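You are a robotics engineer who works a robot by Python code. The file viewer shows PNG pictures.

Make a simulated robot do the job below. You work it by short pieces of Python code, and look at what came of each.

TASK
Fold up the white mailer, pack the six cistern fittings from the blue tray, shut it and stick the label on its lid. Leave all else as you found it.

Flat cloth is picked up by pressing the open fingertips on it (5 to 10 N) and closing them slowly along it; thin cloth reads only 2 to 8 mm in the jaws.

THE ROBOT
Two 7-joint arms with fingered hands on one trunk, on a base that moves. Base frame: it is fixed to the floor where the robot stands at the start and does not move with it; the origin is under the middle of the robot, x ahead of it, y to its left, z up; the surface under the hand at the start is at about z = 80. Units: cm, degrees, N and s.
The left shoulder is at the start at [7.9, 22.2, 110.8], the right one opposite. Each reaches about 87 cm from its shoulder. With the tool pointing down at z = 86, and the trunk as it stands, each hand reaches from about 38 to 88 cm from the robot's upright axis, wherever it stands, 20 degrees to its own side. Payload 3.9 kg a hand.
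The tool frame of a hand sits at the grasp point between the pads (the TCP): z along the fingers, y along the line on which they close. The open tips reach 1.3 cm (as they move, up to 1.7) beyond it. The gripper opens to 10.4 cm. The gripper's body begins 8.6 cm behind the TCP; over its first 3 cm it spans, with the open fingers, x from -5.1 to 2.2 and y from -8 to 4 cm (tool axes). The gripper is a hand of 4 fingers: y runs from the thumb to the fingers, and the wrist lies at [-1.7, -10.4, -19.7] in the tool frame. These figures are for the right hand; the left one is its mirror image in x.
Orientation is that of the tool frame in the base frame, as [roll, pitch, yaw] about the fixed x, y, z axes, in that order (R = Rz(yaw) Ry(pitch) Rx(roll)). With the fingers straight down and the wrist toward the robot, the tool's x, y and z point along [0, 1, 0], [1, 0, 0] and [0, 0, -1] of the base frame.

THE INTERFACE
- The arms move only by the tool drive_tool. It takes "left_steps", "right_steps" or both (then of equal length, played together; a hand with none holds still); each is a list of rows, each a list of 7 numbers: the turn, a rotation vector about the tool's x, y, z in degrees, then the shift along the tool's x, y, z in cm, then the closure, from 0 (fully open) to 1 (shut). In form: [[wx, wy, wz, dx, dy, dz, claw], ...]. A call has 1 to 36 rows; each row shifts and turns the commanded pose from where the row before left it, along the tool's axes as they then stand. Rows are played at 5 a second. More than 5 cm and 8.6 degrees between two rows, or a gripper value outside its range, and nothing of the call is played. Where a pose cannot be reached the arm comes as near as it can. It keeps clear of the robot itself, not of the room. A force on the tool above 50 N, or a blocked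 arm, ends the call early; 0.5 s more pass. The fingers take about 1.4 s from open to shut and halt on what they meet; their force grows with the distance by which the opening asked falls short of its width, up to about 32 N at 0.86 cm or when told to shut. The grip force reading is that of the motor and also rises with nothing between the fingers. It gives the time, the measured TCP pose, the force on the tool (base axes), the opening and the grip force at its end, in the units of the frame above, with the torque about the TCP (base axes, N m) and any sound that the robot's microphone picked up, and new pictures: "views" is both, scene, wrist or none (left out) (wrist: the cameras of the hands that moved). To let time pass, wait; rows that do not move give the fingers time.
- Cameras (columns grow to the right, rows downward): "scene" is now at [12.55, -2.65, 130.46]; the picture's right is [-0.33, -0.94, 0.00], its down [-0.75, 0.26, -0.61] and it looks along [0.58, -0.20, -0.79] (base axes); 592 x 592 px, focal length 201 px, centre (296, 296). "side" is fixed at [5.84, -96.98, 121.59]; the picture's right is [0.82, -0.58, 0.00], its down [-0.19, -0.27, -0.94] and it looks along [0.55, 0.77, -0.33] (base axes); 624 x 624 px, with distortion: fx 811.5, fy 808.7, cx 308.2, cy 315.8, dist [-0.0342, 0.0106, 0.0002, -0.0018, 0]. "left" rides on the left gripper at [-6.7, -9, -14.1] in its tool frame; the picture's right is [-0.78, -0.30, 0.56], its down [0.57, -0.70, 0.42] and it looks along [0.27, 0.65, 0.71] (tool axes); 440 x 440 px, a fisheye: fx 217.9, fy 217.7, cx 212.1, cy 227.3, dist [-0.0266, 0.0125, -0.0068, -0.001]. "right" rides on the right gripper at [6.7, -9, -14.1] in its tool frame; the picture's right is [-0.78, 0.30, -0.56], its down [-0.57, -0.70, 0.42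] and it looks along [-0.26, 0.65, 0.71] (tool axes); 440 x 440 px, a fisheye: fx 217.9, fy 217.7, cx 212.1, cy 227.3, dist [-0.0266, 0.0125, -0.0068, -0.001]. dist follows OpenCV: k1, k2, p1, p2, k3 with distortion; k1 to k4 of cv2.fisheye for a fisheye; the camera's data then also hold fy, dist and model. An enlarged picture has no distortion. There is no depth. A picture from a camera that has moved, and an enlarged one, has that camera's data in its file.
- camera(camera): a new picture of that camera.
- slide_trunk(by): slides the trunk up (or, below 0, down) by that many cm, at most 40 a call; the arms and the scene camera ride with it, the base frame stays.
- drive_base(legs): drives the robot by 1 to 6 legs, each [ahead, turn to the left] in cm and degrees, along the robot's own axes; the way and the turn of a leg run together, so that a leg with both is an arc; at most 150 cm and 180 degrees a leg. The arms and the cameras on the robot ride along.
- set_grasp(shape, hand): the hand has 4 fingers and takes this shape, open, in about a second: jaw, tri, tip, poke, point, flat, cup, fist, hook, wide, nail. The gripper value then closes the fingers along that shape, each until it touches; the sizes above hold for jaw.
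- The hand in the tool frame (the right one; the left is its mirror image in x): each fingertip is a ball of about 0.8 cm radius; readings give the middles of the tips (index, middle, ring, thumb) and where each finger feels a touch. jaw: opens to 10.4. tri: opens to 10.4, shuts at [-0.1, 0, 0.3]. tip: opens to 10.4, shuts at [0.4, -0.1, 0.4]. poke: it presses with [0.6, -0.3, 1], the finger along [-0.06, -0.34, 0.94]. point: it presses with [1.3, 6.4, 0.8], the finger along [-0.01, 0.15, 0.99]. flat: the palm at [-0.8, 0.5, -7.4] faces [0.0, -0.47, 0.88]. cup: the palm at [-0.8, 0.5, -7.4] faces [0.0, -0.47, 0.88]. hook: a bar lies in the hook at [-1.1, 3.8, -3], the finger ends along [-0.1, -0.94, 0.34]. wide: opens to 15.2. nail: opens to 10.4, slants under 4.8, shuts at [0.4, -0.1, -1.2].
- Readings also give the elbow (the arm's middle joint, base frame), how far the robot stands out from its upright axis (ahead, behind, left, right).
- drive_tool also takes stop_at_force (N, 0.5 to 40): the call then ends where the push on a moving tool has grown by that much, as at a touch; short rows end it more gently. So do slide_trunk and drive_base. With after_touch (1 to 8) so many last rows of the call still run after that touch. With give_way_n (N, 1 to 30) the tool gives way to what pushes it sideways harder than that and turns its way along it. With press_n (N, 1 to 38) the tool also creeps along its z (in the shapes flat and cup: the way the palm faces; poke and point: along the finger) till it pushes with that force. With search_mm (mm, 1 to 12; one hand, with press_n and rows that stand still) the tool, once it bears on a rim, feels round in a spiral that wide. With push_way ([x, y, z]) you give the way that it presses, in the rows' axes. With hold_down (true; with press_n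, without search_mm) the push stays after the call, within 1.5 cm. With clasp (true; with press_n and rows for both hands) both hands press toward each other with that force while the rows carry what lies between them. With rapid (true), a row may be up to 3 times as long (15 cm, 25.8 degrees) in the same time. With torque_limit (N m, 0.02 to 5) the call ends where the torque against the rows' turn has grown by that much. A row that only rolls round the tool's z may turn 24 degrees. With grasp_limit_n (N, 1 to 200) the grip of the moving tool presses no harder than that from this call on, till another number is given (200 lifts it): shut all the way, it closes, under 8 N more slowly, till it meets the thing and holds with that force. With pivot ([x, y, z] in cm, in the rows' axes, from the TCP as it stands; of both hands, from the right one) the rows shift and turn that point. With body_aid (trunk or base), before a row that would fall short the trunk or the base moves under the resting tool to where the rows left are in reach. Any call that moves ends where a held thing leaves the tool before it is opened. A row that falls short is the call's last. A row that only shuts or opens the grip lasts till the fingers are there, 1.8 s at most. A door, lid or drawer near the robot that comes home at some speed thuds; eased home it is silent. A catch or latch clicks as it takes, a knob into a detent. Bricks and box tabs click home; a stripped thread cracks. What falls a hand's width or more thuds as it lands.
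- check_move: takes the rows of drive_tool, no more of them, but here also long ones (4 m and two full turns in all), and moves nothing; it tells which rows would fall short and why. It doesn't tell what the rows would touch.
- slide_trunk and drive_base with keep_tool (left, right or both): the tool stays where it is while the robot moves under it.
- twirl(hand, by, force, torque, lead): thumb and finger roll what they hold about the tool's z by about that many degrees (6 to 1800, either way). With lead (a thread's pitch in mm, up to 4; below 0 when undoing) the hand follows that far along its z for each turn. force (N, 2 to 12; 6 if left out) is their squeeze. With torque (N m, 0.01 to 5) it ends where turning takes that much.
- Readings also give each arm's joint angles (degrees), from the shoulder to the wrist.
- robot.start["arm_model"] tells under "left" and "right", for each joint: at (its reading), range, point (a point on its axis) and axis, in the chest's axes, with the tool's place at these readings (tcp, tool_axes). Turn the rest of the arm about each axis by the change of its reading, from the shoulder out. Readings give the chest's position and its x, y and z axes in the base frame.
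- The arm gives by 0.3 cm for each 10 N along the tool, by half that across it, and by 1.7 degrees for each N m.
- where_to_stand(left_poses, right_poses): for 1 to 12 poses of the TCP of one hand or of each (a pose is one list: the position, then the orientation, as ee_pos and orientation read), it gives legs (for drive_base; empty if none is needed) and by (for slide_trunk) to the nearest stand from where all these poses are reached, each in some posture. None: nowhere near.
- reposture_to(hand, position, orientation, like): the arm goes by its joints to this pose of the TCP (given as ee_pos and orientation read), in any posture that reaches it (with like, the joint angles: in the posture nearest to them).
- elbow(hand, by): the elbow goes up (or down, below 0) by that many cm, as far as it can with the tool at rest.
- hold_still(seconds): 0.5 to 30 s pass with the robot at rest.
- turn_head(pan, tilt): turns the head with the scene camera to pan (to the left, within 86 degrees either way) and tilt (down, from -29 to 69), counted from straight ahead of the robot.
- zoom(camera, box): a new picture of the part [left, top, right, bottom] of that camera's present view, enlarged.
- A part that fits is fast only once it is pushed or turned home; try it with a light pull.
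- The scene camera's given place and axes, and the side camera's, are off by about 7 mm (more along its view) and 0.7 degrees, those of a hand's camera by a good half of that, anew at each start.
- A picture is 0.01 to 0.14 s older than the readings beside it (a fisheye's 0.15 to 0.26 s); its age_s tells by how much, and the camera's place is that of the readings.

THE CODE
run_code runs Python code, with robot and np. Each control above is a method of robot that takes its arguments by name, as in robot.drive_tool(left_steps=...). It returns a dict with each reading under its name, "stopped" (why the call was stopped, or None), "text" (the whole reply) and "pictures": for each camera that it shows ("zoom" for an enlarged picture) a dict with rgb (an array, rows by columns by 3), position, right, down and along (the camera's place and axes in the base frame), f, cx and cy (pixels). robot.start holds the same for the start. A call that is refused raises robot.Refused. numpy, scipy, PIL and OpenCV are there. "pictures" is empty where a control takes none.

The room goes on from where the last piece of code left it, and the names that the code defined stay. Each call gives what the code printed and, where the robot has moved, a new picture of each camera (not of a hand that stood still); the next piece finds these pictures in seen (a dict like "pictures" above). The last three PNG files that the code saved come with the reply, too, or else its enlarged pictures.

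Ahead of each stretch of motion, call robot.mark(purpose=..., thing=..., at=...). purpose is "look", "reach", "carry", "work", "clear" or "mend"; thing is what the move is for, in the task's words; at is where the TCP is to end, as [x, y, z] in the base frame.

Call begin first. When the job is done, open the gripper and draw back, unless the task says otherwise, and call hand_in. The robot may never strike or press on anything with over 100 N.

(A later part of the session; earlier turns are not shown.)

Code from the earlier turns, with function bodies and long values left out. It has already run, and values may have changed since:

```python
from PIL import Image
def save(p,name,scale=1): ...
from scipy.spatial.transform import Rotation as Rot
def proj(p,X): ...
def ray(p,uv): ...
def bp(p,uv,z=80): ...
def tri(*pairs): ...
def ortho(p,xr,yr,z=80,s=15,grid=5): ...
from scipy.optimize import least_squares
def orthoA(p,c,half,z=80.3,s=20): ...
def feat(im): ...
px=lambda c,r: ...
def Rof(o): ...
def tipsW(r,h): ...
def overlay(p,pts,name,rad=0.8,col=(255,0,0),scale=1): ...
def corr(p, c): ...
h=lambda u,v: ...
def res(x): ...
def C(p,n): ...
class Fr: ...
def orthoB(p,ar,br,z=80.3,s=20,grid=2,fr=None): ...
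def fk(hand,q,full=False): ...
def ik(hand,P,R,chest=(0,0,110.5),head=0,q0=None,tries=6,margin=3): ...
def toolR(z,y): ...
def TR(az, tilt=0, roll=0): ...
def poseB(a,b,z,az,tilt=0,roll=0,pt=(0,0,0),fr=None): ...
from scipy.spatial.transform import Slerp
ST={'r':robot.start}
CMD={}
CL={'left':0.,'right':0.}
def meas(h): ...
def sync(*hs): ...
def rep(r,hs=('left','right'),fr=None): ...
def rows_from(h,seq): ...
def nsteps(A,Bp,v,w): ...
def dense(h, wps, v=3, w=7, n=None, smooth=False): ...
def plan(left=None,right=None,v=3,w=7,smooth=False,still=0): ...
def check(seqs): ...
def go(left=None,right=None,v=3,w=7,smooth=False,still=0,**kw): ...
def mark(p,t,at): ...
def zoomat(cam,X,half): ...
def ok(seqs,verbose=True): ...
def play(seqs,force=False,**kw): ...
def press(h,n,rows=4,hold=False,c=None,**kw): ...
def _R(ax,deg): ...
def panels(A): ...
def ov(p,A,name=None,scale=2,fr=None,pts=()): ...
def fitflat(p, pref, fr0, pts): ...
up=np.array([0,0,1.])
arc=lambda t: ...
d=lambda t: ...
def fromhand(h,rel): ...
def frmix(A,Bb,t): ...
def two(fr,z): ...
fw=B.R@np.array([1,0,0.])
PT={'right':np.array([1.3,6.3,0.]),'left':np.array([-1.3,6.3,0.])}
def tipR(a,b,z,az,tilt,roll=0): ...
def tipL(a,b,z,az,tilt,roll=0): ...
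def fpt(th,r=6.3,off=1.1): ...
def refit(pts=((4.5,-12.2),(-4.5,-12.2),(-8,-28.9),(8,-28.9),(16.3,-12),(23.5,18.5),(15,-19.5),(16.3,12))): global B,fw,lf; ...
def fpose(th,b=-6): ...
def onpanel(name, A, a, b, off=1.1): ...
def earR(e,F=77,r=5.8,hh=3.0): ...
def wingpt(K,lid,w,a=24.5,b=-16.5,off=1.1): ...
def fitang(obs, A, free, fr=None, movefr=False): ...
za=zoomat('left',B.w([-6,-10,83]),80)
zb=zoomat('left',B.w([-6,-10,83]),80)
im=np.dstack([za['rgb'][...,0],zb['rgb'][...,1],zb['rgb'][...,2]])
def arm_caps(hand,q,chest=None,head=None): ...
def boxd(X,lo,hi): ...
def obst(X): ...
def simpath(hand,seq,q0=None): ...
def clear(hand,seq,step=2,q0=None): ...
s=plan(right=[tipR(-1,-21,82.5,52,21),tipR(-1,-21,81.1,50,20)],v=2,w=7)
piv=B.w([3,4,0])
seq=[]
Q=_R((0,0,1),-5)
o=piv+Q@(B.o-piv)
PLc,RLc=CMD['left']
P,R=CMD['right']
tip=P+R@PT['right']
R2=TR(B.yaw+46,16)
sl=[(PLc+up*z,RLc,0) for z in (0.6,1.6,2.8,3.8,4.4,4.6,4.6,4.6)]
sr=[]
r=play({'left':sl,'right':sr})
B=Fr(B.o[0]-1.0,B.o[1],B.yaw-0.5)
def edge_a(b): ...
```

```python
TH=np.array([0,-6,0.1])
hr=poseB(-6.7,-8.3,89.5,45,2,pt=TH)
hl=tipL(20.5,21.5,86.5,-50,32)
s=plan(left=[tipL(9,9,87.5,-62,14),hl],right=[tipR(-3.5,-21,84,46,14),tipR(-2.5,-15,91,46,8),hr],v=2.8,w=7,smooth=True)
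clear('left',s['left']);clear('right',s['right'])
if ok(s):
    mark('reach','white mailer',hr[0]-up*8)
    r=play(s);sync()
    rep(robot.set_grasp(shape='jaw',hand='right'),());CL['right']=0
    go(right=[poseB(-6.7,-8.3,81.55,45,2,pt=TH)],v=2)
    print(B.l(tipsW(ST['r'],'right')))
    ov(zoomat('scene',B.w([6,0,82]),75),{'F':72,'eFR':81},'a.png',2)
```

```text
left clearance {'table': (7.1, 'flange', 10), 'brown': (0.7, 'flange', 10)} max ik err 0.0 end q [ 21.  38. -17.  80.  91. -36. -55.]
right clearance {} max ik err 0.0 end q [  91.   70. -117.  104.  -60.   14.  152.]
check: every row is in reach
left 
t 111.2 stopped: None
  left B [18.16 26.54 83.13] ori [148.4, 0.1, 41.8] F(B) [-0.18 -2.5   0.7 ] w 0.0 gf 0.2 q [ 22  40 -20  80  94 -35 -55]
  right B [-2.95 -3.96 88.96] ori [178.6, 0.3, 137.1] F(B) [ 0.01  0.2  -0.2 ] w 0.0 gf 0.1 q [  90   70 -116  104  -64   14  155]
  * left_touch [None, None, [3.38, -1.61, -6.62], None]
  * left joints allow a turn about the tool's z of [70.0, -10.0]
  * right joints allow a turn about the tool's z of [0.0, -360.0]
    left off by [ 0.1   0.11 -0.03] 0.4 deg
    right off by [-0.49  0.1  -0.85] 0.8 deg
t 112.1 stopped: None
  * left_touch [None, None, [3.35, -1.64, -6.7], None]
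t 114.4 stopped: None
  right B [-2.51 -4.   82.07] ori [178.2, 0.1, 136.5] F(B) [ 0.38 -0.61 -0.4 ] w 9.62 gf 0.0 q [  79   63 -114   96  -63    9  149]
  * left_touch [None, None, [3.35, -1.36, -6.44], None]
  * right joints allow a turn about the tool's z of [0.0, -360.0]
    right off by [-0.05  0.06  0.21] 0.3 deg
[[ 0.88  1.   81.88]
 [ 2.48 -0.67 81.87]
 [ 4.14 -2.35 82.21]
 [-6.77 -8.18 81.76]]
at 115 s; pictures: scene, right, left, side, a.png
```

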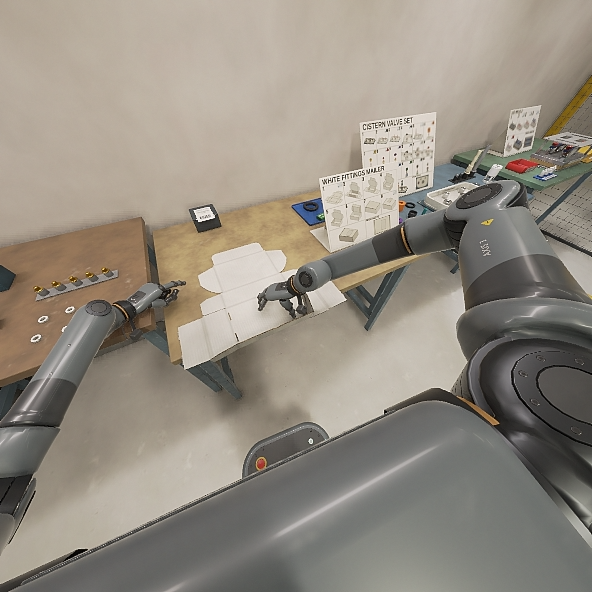

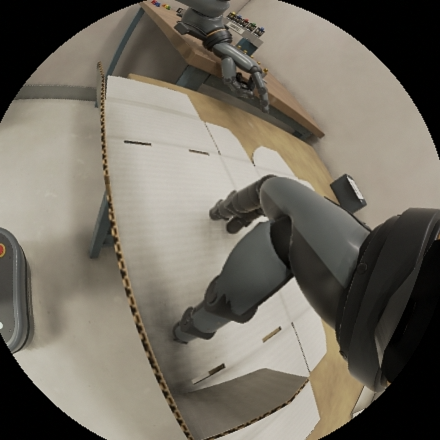

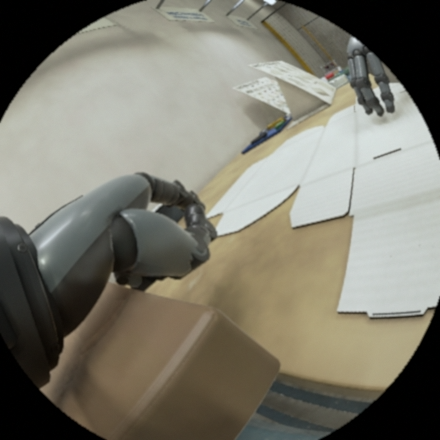

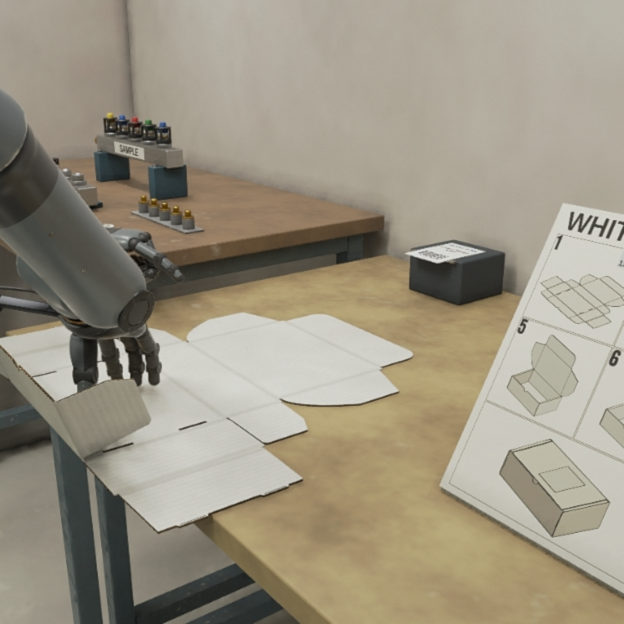

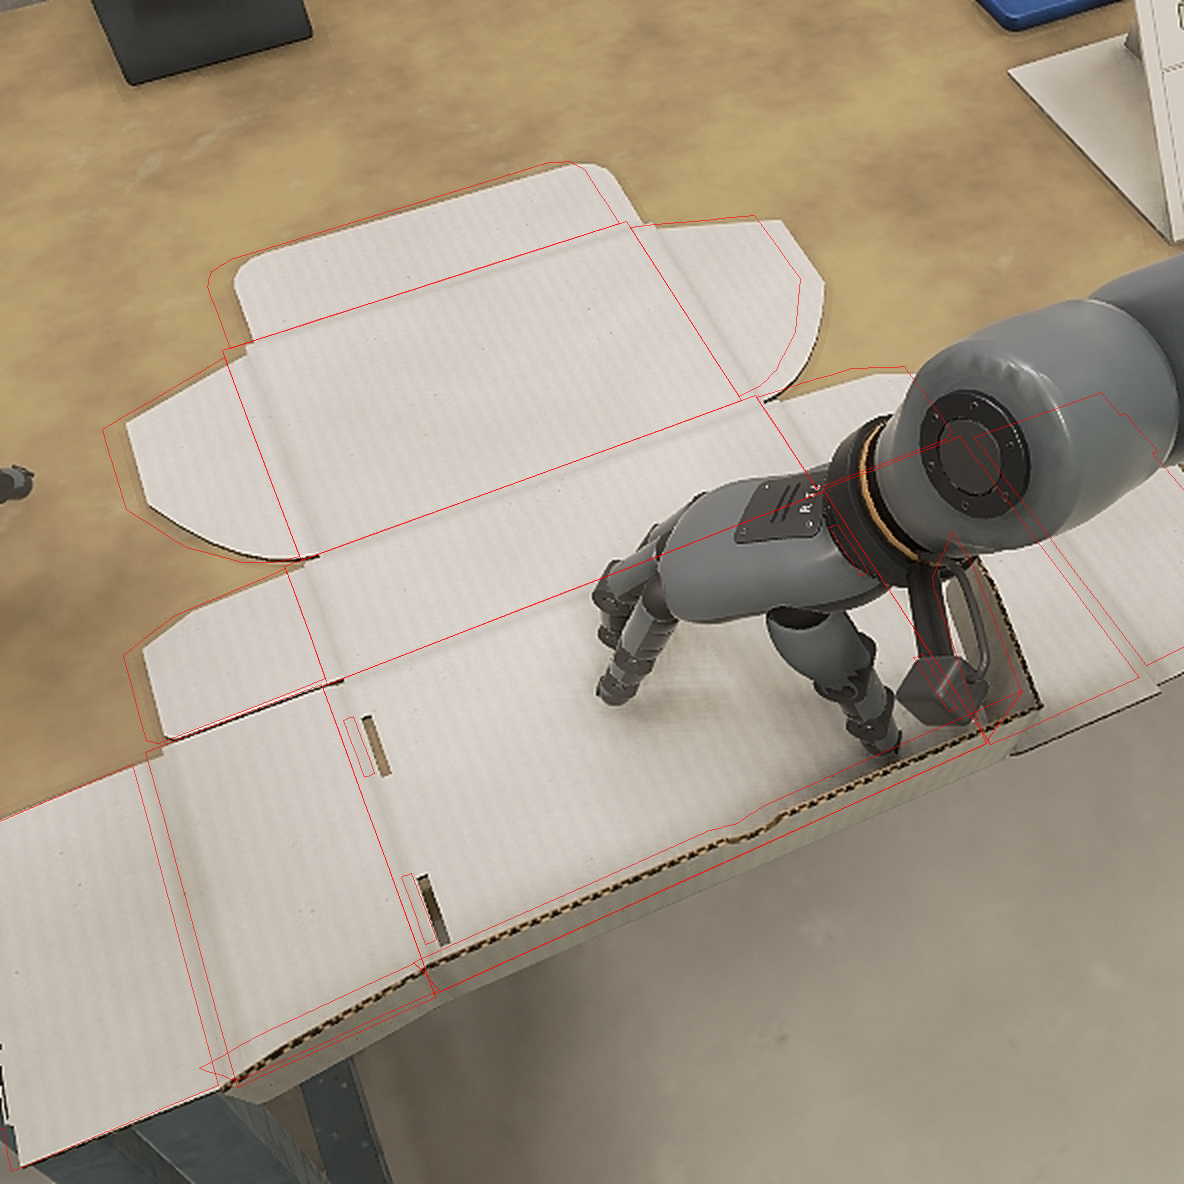

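```python
r=ST['r'];P,R=meas('left');print('touch at',P+R@np.array(r['left_touch'][2]))
B=Fr(B.o[0]-0.3,B.o[1]-0.7,B.yaw-0.3)
refit(((16.3,-12),(23.5,18.5),(29.7,18.5),(39,10.5),(15,-19.5),(-8,-28.9),(8,-28.9),(16.3,12)))
print([round(edge_a(b),2) for b in (-29,0,29)])
# hand capsules for the clearance check (right hand; mirrored for the left)
HC={'point':[((1.3,6.3,0),(1.1,2.7,-9),1.1),((-3.3,3,-8.5),(-3.3,2.6,-3.9),1.2),((-3.3,2.6,-3.9),(-3.2,-0.3,-4.0),1.1),((-3.2,-0.3,-4),(-3.1,-1,-6),1.0),((2,3.2,-2.8),(1.2,-3.5,-5.5),1.4),((-3,2,-9),(-2.5,-4,-12),2.2),((0.6,2,-9),(0,-4,-11),2.2)],
    'jaw':[((1.2,5.9,.3),(1.1,2.7,-9),1.2),((-3.5,6,0),(-3.3,3,-8.5),1.2),((0,-6,.1),(0,-3.5,-9),1.4),((-3,2,-9),(-2.5,-4,-12),2.2),((0.6,2,-9),(0,-4,-11),2.2)]}
def hclear(hand,seq,shape):
    sx=np.array([1 if hand=='right' else -1,1,1]);best={}
    for i,(P,R,*_) in enumerate(seq):
        for j,(a,b,rad) in enumerate(HC[shape]):
            for k,v in obst(P+(np.linspace(a,b,5)*sx)@R.T).items():
                m=v.min()-rad
                if k not in best or m<best[k][0]: best[k]=(round(float(m),1),j,i)
    print(hand,'hand clearance',{k:v for k,v in best.items() if v[0]<5})
hclear('left',[meas('left')],'point')
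hl=tipL(20.3,19.8,86.5,-48,30)
s=plan(left=[hl],right=[poseB(-6.6,-7.8,81.3,45,2,pt=TH)],v=0.9)
hclear('left',s['left'][-1:],'point');clear('left',s['left'][-1:])
mark('mend','white mailer',hl[0])
play(s)
mark('work','white mailer',CMD['right'][0])
r=press('right',12,5);print(B.l(tipsW(r,'right')))
```

```text
touch at [55.03 23.08 87.94]
(16.3, -12) 0.99 [-0.45 -0.2 ]
(23.5, 18.5) 0.99 [ 0.   -0.25]
(29.7, 18.5) 0.98 [ 0.05 -0.35]
(39, 10.5) 0.99 [-0.2 -0.5]
(15, -19.5) 0.84 [-0.5 -0.1]
(-8, -28.9) 0.91 [-0.65  0.3 ]
(8, -28.9) 0.63 [-0.35  0.  ]
(16.3, 12) 0.97 [-0.05 -0.15]
[ 37.66 -10.24   0.55] 0.09401267512350842
[np.float64(-2.49), np.float64(-2.97), np.float64(-3.45)]
left hand clearance {'table': (4.6, 4, 0), 'brown': (0.6, 4, 0)}
left hand clearance {'brown': (3.1, 3, 0)}
left clearance {'table': (7.1, 'flange', 0), 'brown': (1.2, 'flange', 0)} max ik err 0.0 end q [ 22.  40. -24.  84.  84. -31. -43.]
t 118.4 stopped: None
  left B [17.55 24.7  83.3 ] ori [149.8, 0.0, 42.2] F(B) [0.01 0.6  0.6 ] w 0.0 gf 0.1 q [ 22  40 -24  84  85 -31 -44]
  right B [-2.32 -3.62 81.74] ori [178.0, 0.0, 135.2] F(B) [-1.29  0.81  0.7 ] w 9.62 gf 0.1 q [  81   63 -117   97  -64    6  153]
  * left joints allow a turn about the tool's z of [150.0, 0.0]
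  * right joints allow a turn about the tool's z of [0.0, -360.0]
    left off by [-0.06 -0.03 -0.05] 0.4 deg
    right off by [ 0.05 -0.05  0.13] 0.3 deg
t 120.0 stopped: None
  right B [-2.35 -3.54 81.36] ori [177.6, 0.2, 135.2] F(B) [-3.43 -2.97 13.2 ] w 9.72 gf 0.1 q [  80   63 -117   96  -64    5  152]
  * left_mean force [0.14, -0.28, -0.15]
  * right_mean force [-1.83, -1.19, 9.74]
  * right_touch [None, [-1.01, 6.2, 1.28], None, [-0.03, -6.16, 0.73]]
  * right joints allow a turn about the tool's z of [0.0, -360.0]
[[ 1.05  1.46 81.23]
 [ 2.65 -0.21 81.22]
 [ 4.31 -1.89 81.57]
 [-6.62 -7.8  81.08]]
at 120 s; pictures: scene, right, left, side
```

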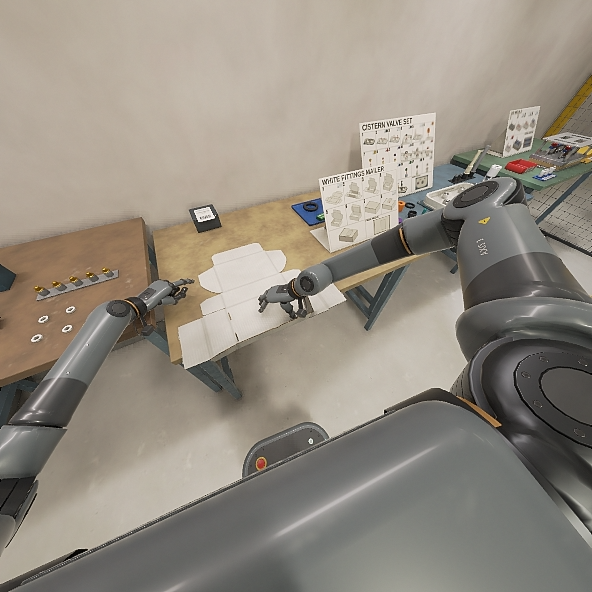

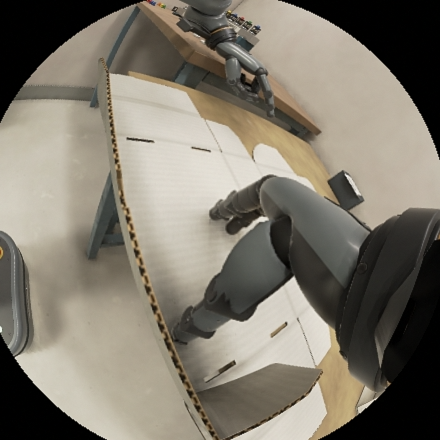

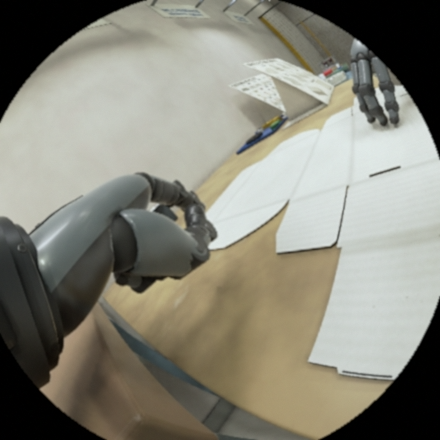

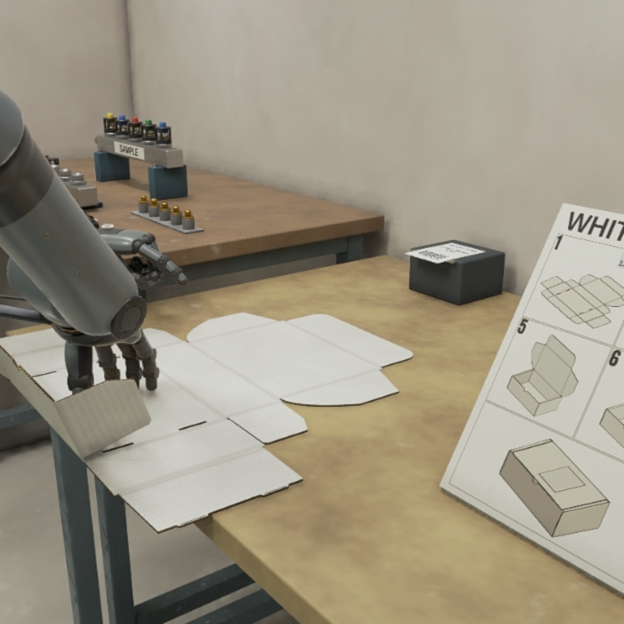

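```python
sd=C(robot.camera(camera='side')['pictures']['side'],'side')
def bpy(p,uv,y): o,d=ray(p,uv);return o+d*(y-o[1])/d[1]
for y in (22.7,23.1,23.5): print(y,bpy(sd,(64.8,268.8),y),bpy(sd,(383.7,215.2),y),bpy(sd,(66,285),y))
zq=zoomat('scene',[47,23,87],50);zl=C(robot.zoom(camera='left',box=[40,270,210,440])['pictures']['zoom'],'left')
save(zq,'a.png',1.5);save(zl,'b.png',2)
print(ST['r']['left_elbow'],[ (n,a.round(1),b.round(1)) for n,a,b,_ in arm_caps('left',ST['r']['left_joint angles'])])
```

```text
22.7 [44.14 22.7  87.95] [108.03  22.7   88.51] [44.06 22.7  85.35]
23.1 [44.26 23.1  87.83] [108.37  23.1   88.4 ] [44.19 23.1  85.23]
23.5 [44.39 23.5  87.72] [108.71  23.5   88.29] [44.32 23.5  85.11]
[9.94, 38.9, 101.17] [('upper', array([ -4.9,  23.8, 121. ]), array([  9.7,  39.2, 101.1])), ('fore', array([10.7, 41.1, 99. ]), array([41. , 25.5, 99.2])), ('wrist', array([41. , 25.5, 99.2]), array([43.5, 30.3, 94.8])), ('flange', array([43.2, 29.7, 95.3]), array([49.2, 23.1, 91.6])), ('cam', array([39.7, 21.1, 91.2]), array([39. , 22. , 91.6]))]
at 123 s; pictures: a.png, b.png
```

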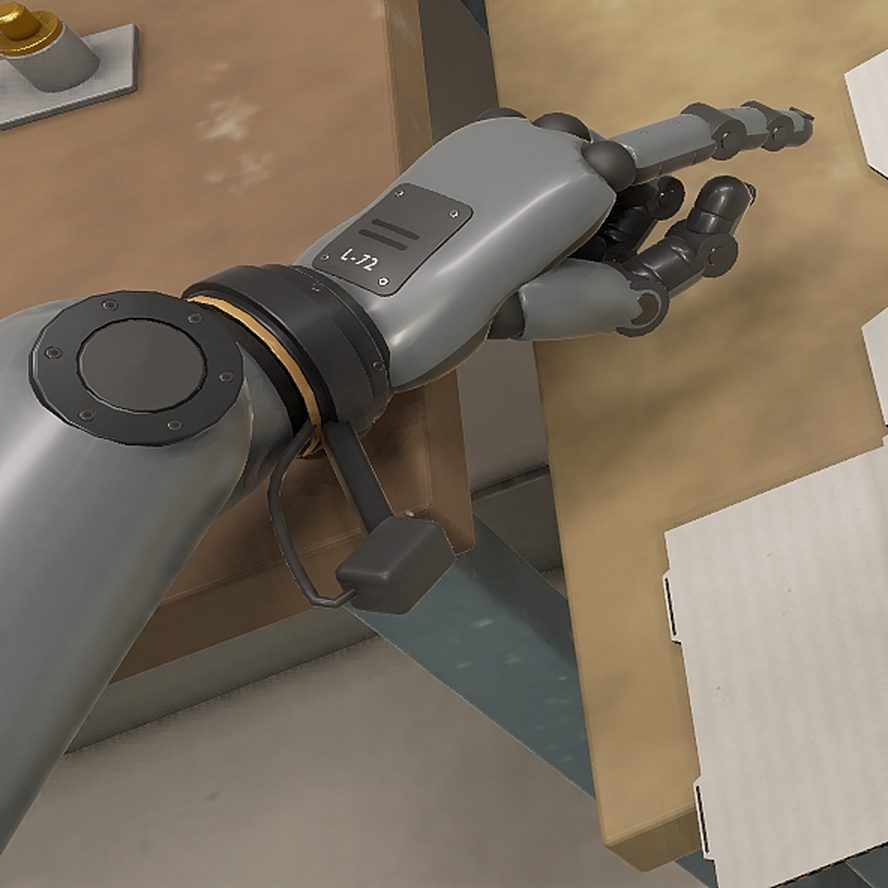

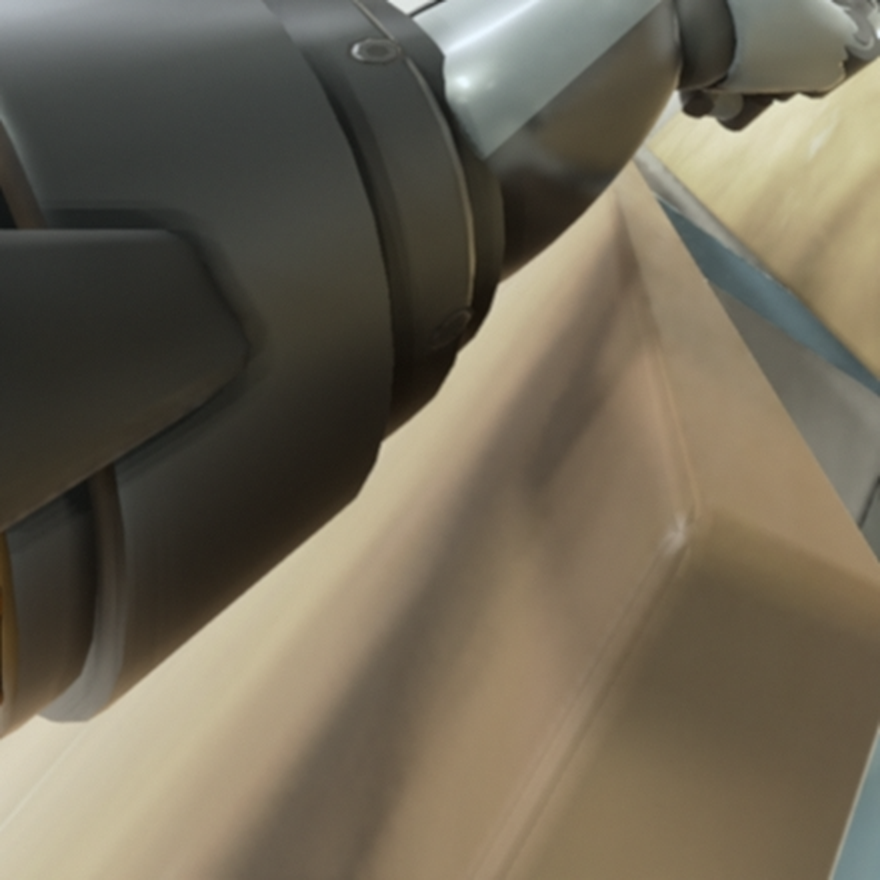

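```python
_ob=obst
def obst(X):
    d=_ob(X);d['brown']=boxd(X,(44.0,22.9,60),(112,150,88.1));return d
def arm_caps2(hand,q,chest=None,head=None,_f=arm_caps):
    return [(n,a,b,{'flange':3.5,'wrist':4.8}.get(n,rad)) for n,a,b,rad in _f(hand,q,chest,head)]
arm_caps=arm_caps2
P0,R0=CMD['right'];piv=B.w([edge_a(-4),-4,80.0]);axe=np.array([-np.sin(np.radians(1.5)),np.cos(np.radians(1.5)),0])
def rock(phi): Q=_R(-axe,phi);return (piv+Q@(P0-piv),Q@R0,0)
seq=[rock(t) for t in (2,4.5,7,10,13,16,19,21,23,23)]
clear('right',seq)
if ok({'right':seq}):
    mark('work','white mailer',seq[-1][0])
    r=play({'right':seq});print(B.l(tipsW(r,'right')))
    def tilted(phi):
        f=Fr(*B.o[:2],B.yaw);Q=_R(-axe,phi);w0=f.w;f.w=lambda p:piv+(w0(p)-piv)@Q.T;return f
    ov(zoomat('side',B.w([15,0,85]),180),{'F':72,'eFR':81,'K':-4,'lid':-2},'a.png',2,fr=tilted(23))
    ov(C(seen['left'],'left') if False else C(robot.camera(camera='left')['pictures']['left'],'left'),{'F':72,'eFR':81,'K':-4,'lid':-2},'b.png',2.5,fr=tilted(23))
```

```text
right clearance {} max ik err 0.0 end q [  84.   61. -133.  105.  -59.  -32.  137.]
check: every row is in reach
right 
t 127.6 stopped: None
  right B [-3.06 -3.46 81.45] ori [161.3, 16.0, 133.0] F(B) [-5.22 -1.95 14.3 ] w 9.33 gf 0.1 q [  78   65 -125  107  -56  -28  129]
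  * right_touch [None, [-1.01, 6.18, 1.21], None, [0.28, -6.38, 0.95]]
  * right joints allow a turn about the tool's z of [150.0, -10.0]
    right off by [-0.13  0.09 -0.02] 0.8 deg
[[ 0.12  1.55 82.62]
 [ 1.6  -0.12 83.22]
 [ 3.01 -1.8  84.19]
 [-6.58 -7.57 79.6 ]]
at 129 s; pictures: scene, right, side, a.png, b.png
```

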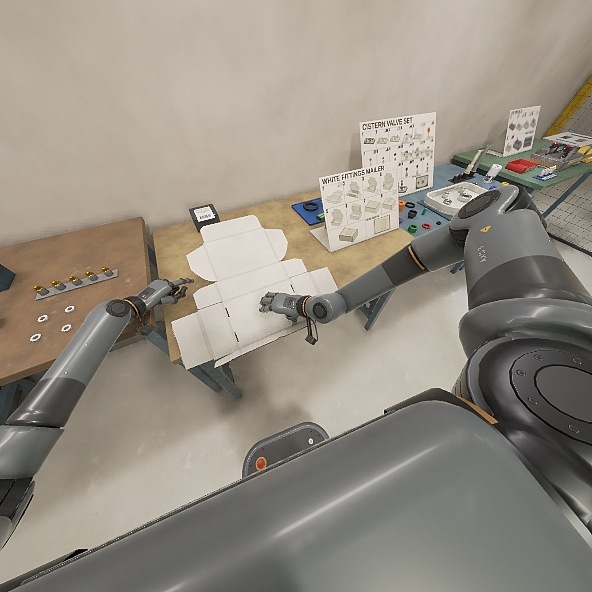

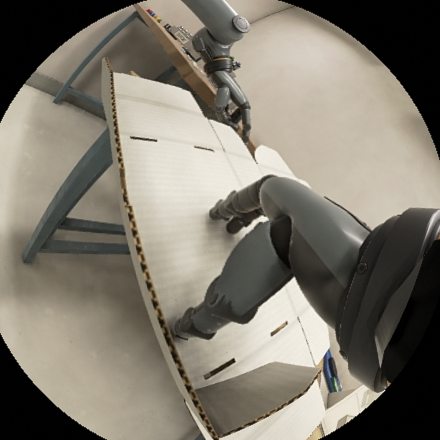

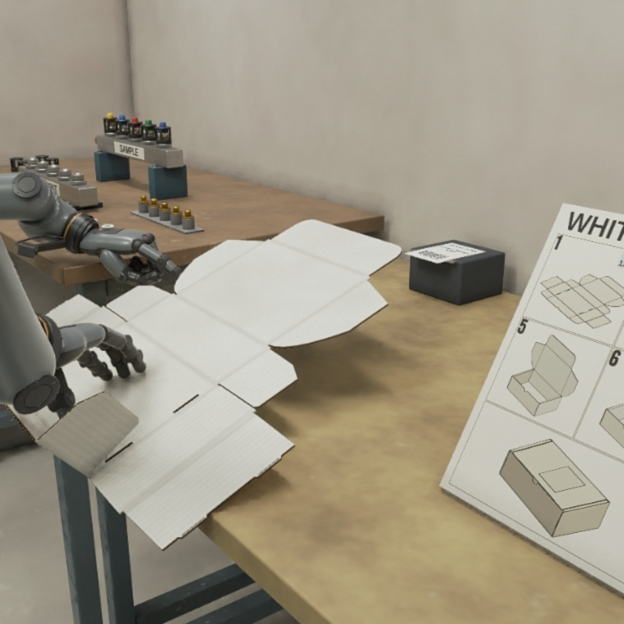

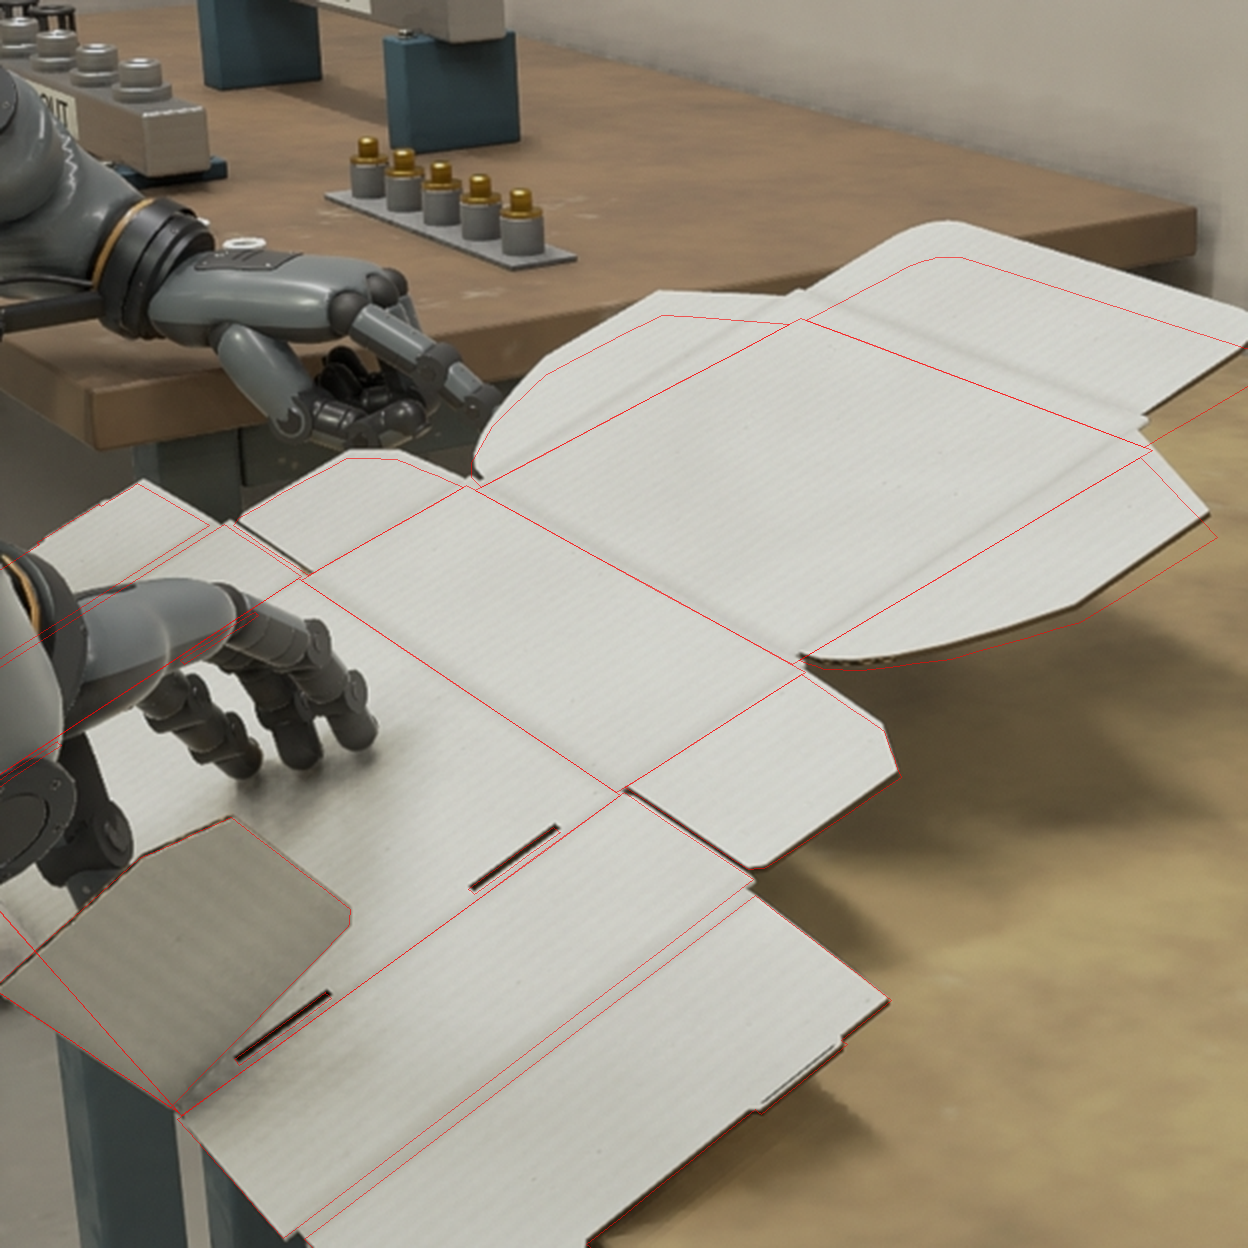

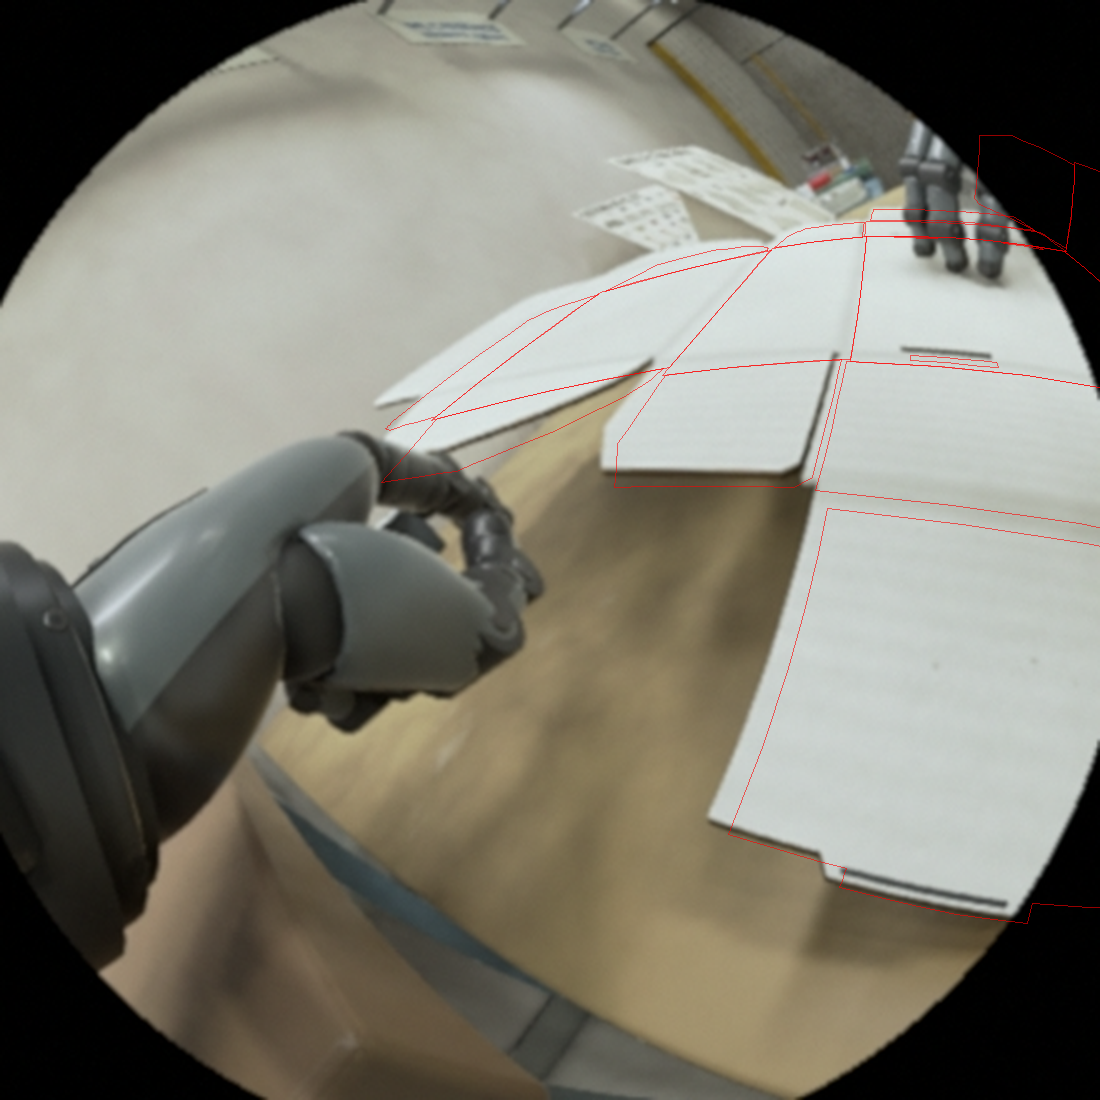

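```python
QL=np.array([-1.25,5.75,-3.0])
def wingL(K,az,tilt,lid=5,w=7,a=26.0):
    T=panels({'K':K,'lid':lid,'wL':w})[1]['wL'];R=TR(B.yaw+az,tilt)
    E=B.w(T([a,18.65,-1.25]));n=B.R@(T([a,18.65,0])-T([a,18.65,1.]))
    P=E-R@QL;off=(P+R@PT['left']-E)@n
    if off<-0.1: P=P+n*(-0.1-off)
    return P,R
p_in=tipL(22.3,16.2,86.9,-56,34)
s=plan(left=[tipL(21.5,18,86.6,-52,31),p_in],v=1.2)
clear('left',s['left']);hclear('left',s['left'],'point')
for K,az,t in [(25,-58,38),(35,-60,42),(60,-66,42),(85,-72,40),(104,-75,38),(140,-72,35)]:
    P,R=wingL(K,az,t);print(K,B.l(P+R@PT['left']));clear('left',[(P,R)])
if ok(s):
    mark('reach','white mailer',p_in[0]);r=play(s)
    sl=dense('left',[wingL(30,-59,40)],n=10)
    sr=[rock(t) for t in (21,18.5,15.5,12,8.5,5,2,0,-1.5,-2.5)]
    mark('work','white mailer',sl[-1][0])
    r=play({'left':sl,'right':sr})
    r=press('right',20,4,hold=True);print(B.l(tipsW(r,'right')))
    ov(zoomat('side',B.w([15,0,85]),180),{'F':72,'eFR':81,'K':30,'lid':5,'wL':7},'a.png',2)
```

```text
left clearance {'table': (7.3, 'flange', 3), 'brown': (-0.3, 'flange', 3)} max ik err 0.0 end q [ 32.  32. -19.  67.  99. -41. -66.]
left hand clearance {'table': (4.6, 4, 3), 'brown': (1.3, 6, 0)}
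25 [25.32 16.79 86.07]
left clearance {'table': (5.3, 'flange', 0), 'brown': (-2.4, 'flange', 0)} max ik err 0.0 end q [ 45.  23.  -7.  38. 103. -53. -88.]
35 [23.72 16.63 88.86]
left clearance {'table': (6.7, 'cam', 0), 'brown': (-1.4, 'wrist', 0)} max ik err 0.0 end q [ 39.  25.  -7.  49. 106. -54. -85.]
60 [17.74 16.52 93.86]
left clearance {'brown': (3.6, 'wrist', 0)} max ik err 0.0 end q [ 28.  33. -11.  74. 107. -54. -72.]
85 [10.16 16.5  95.88]
left clearance {'brown': (6.5, 'flange', 0)} max ik err 0.0 end q [ 19.  41. -11.  93. 108. -55. -65.]
104 [ 4.54 16.57 95.29]
left clearance {'brown': (7.0, 'flange', 0)} max ik err 0.0 end q [ 11.  45. -10. 103. 109. -55. -63.]
140 [-3.87 16.86 90.32]
left clearance {} max ik err 0.0 end q [ -7.  48. -10. 119. 103. -45. -62.]
check: every row is in reach
left 
t 133.4 stopped: None
  left B [20.24 21.12 83.44] ori [145.6, -0.1, 34.7] F(B) [-0.99  0.81 -0.4 ] w 9.61 gf 0.0 q [ 32  32 -20  68 100 -41 -66]
  * left_touch [[-1.62, 6.24, -3.94], None, None, None]
  * right_touch [None, [-1.14, 6.3, 1.13], None, [0.44, -6.46, 0.81]]
  * left joints allow a turn about the tool's z of [40.0, -10.0]
    left off by [-0.22 -0.14  0.06] 0.4 deg
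t 136.1 stopped: None
  left B [23.22 21.42 84.01] ori [141.8, -1.5, 33.5] F(B) [-6.81 -1.43 10.9 ] w 9.61 gf 0.0 q [ 39  27 -14  51 106 -48 -81]
  right B [-2.23 -3.61 81.32] ori [178.5, -1.1, 135.1] F(B) [ 0.57 -2.71 11.6 ] w 9.23 gf 0.1 q [  83   62 -122   98  -43    4  134]
  * left_touch [[-1.77, 6.94, -0.21], None, None, None]
  * right_touch [None, [-1.5, 6.27, 1.26], None, [0.43, -6.14, 0.92]]
  * left joints allow a turn about the tool's z of [10.0, -30.0]
  * right joints allow a turn about the tool's z of [10.0, -360.0]
    left off by [ 0.02 -0.1   0.56] 3.1 deg
    right off by [ 0.06 -0.07 -0.01] 1.0 deg
t 137.4 stopped: None
  right B [-2.19 -3.56 81.29] ori [178.4, -1.1, 135.2] F(B) [-2.62 -2.17 19.3 ] w 9.19 gf 0.1 q [  83   62 -121   97  -43    4  134]
  * left_mean force [-6.5, -2.29, 10.07]
  * left_touch [[-1.82, 6.98, -0.28], None, None, None]
  * right_mean force [-1.03, -1.46, 18.13]
  * right_still pressing with 20
  * right_touch [None, [-1.51, 6.34, 1.18], None, [0.38, -6.27, 0.9]]
  * right joints allow a turn about the tool's z of [140.0, -360.0]
[[ 1.21  1.44 81.11]
 [ 2.9  -0.1  81.05]
 [ 4.47 -1.92 81.34]
 [-6.31 -7.46 81.  ]]
at 138 s; pictures: scene, right, left, side, a.png
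```

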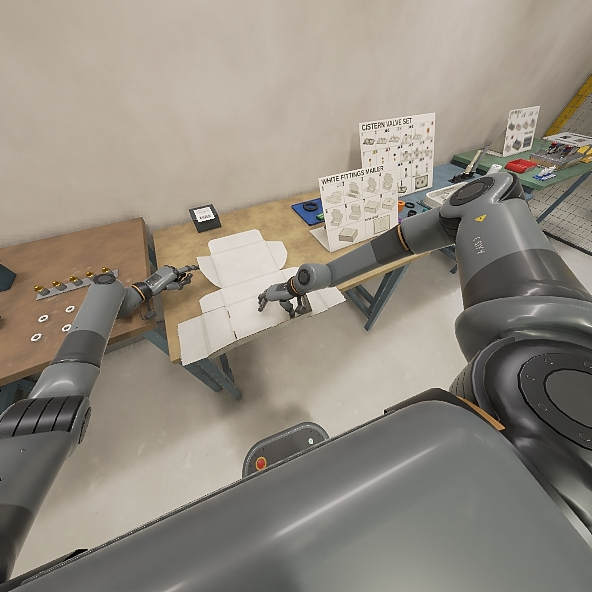

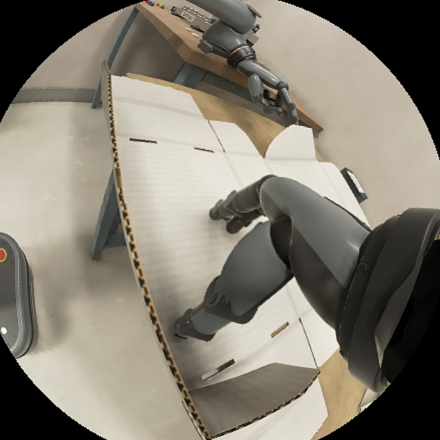

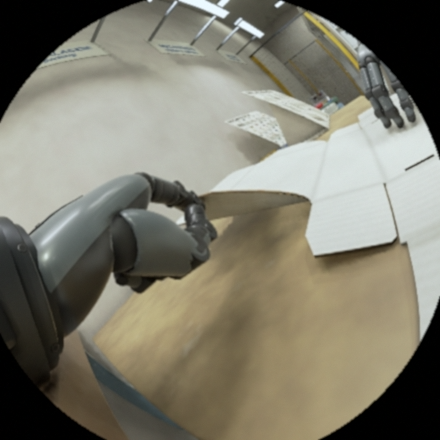

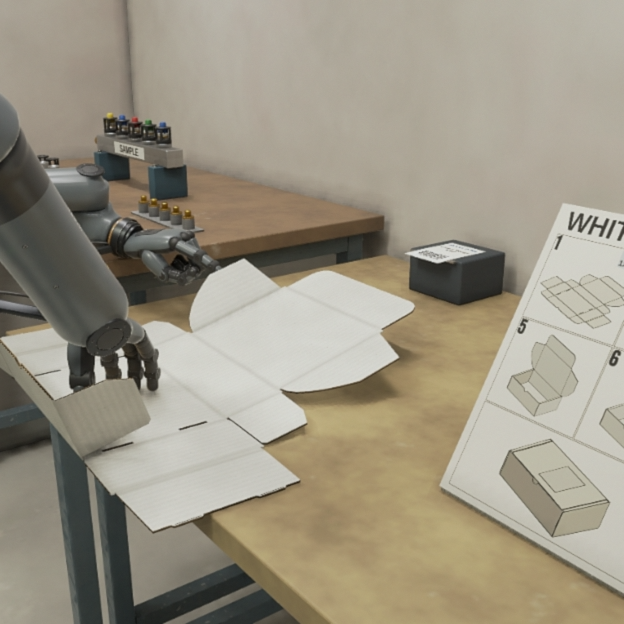

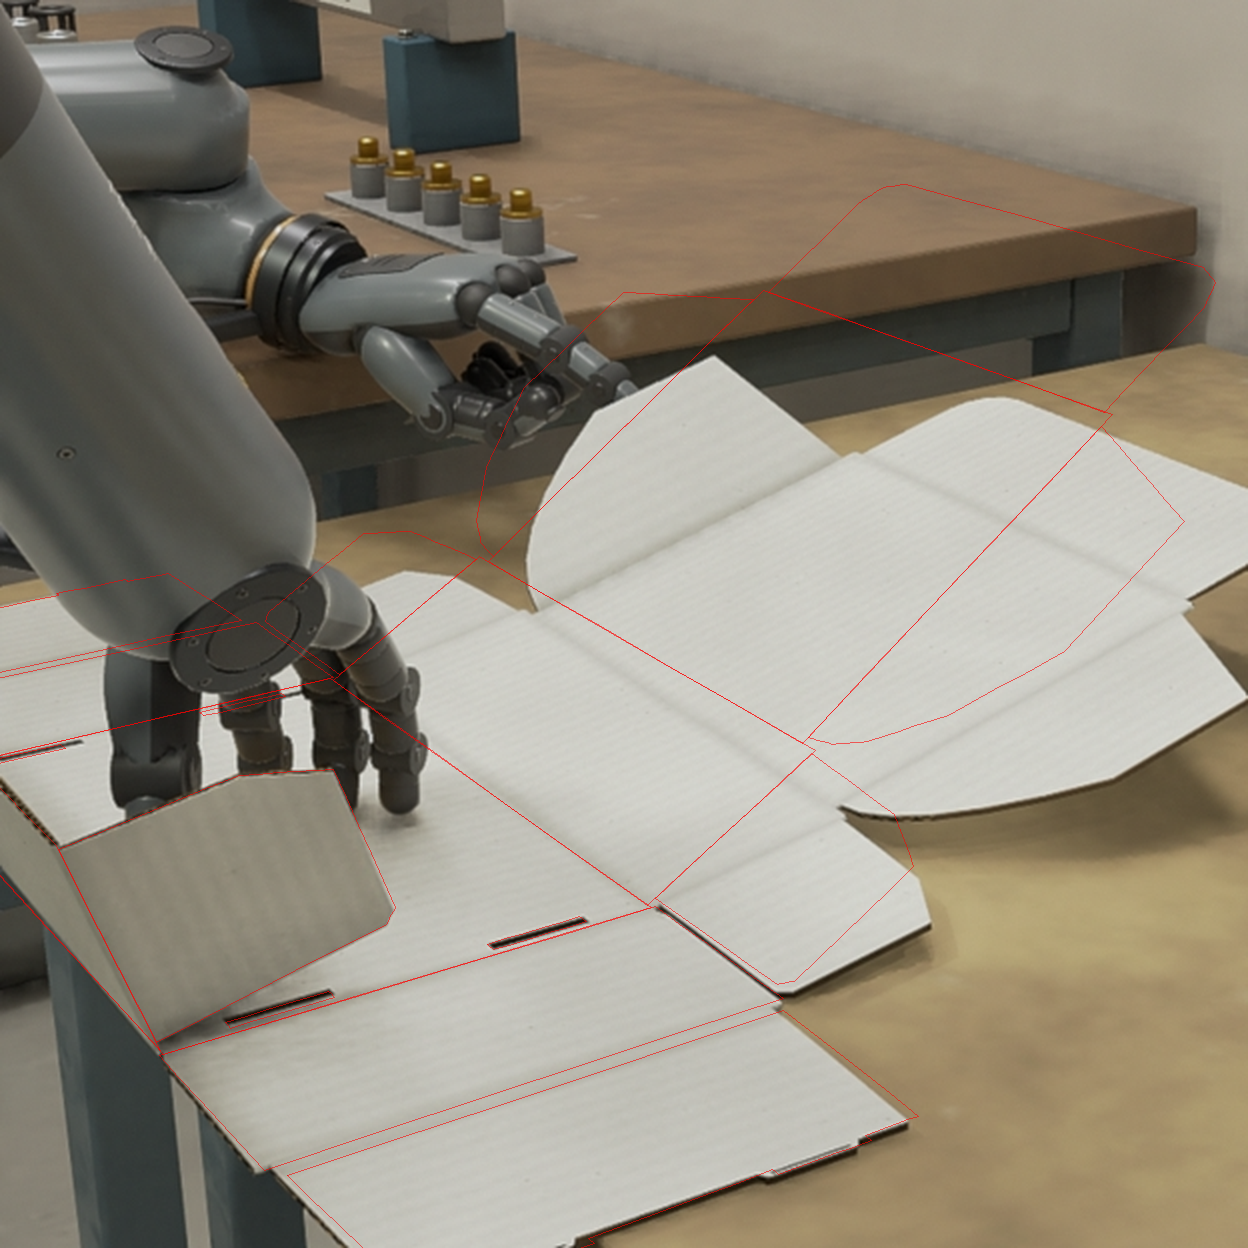

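```python
def safe(hand,seq,shape=None,m=0.7,skip=0):
    b=clear(hand,seq[skip:]);g=all(v[0]>=m for v in b.values())
    if shape: hclear(hand,seq[skip:],shape)
    return g
sync('left')
r=ST['r'];print(B.l(tipsW(r,'left')[0]))
P0,R0=CMD['right']
wl=[tipL(24.3,16.8,88.4,-56,32),tipL(23.6,15.6,88.6,-53,31),tipL(23,12.5,88.2,-50,32),tipL(22.6,9.6,87.7,-49,33)]
sl=dense('left',wl[:1],n=3);c0=CMD['left'];CMD['left']=sl[-1][:2];sl+=dense('left',wl[1:2],n=7);CMD['left']=sl[-1][:2];sl+=dense('left',wl[2:],n=7);CMD['left']=c0
sr=[rock(t) for t in (0.5,2,4,7,10,13.5,17,20.5,23.5,26,27,27,27,27,27,27,27)]
if safe('left',sl,'point',skip=2) and ok({'left':sl,'right':sr}):
    mark('mend','white mailer',sl[-1][0])
    r=play({'left':sl,'right':sr});print(B.l(tipsW(r,'left')[0]))
    ov(zoomat('side',B.w([15,0,88]),180),{'F':72,'eFR':81,'K':2,'lid':0,'wL':35},'a.png',2,fr=tilted(24.5))
```

```text
[24.76 16.45 87.94]
left clearance {'brown': (1.5, 'flange', 0)} max ik err 0.0 end q [ 31.  29. -29.  76.  75. -27. -38.]
left hand clearance {'brown': (3.0, 5, 0)}
check: every row is in reach
left 
t 144.2 stopped: None
  left B [19.56 14.68 84.41] ori [144.8, 1.7, 39.7] F(B) [-0.37  3.4   2.8 ] w 0.0 gf 0.0 q [ 31  31 -30  76  86 -26 -46]
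  right B [-3.19 -3.35 81.39] ori [161.0, 16.7, 132.8] F(B) [-6.21 -1.44 21.3 ] w 9.37 gf 0.0 q [  75   66 -122  107  -55  -28  126]
  * left_touch [None, None, None, [-1.76, 0.96, -1.69]]
  * right_touch [None, [-0.83, 6.16, 1.19], None, [0.66, -6.56, 0.87]]
  * left joints allow a turn about the tool's z of [60.0, 0.0]
  * right joints allow a turn about the tool's z of [150.0, -10.0]
    left off by [-0.56  0.24  0.14] 3.3 deg
    right off by [-0.34  0.22 -0.09] 2.7 deg
[21.88  9.93 88.06]
at 145 s; pictures: scene, right, left, side, a.png
```

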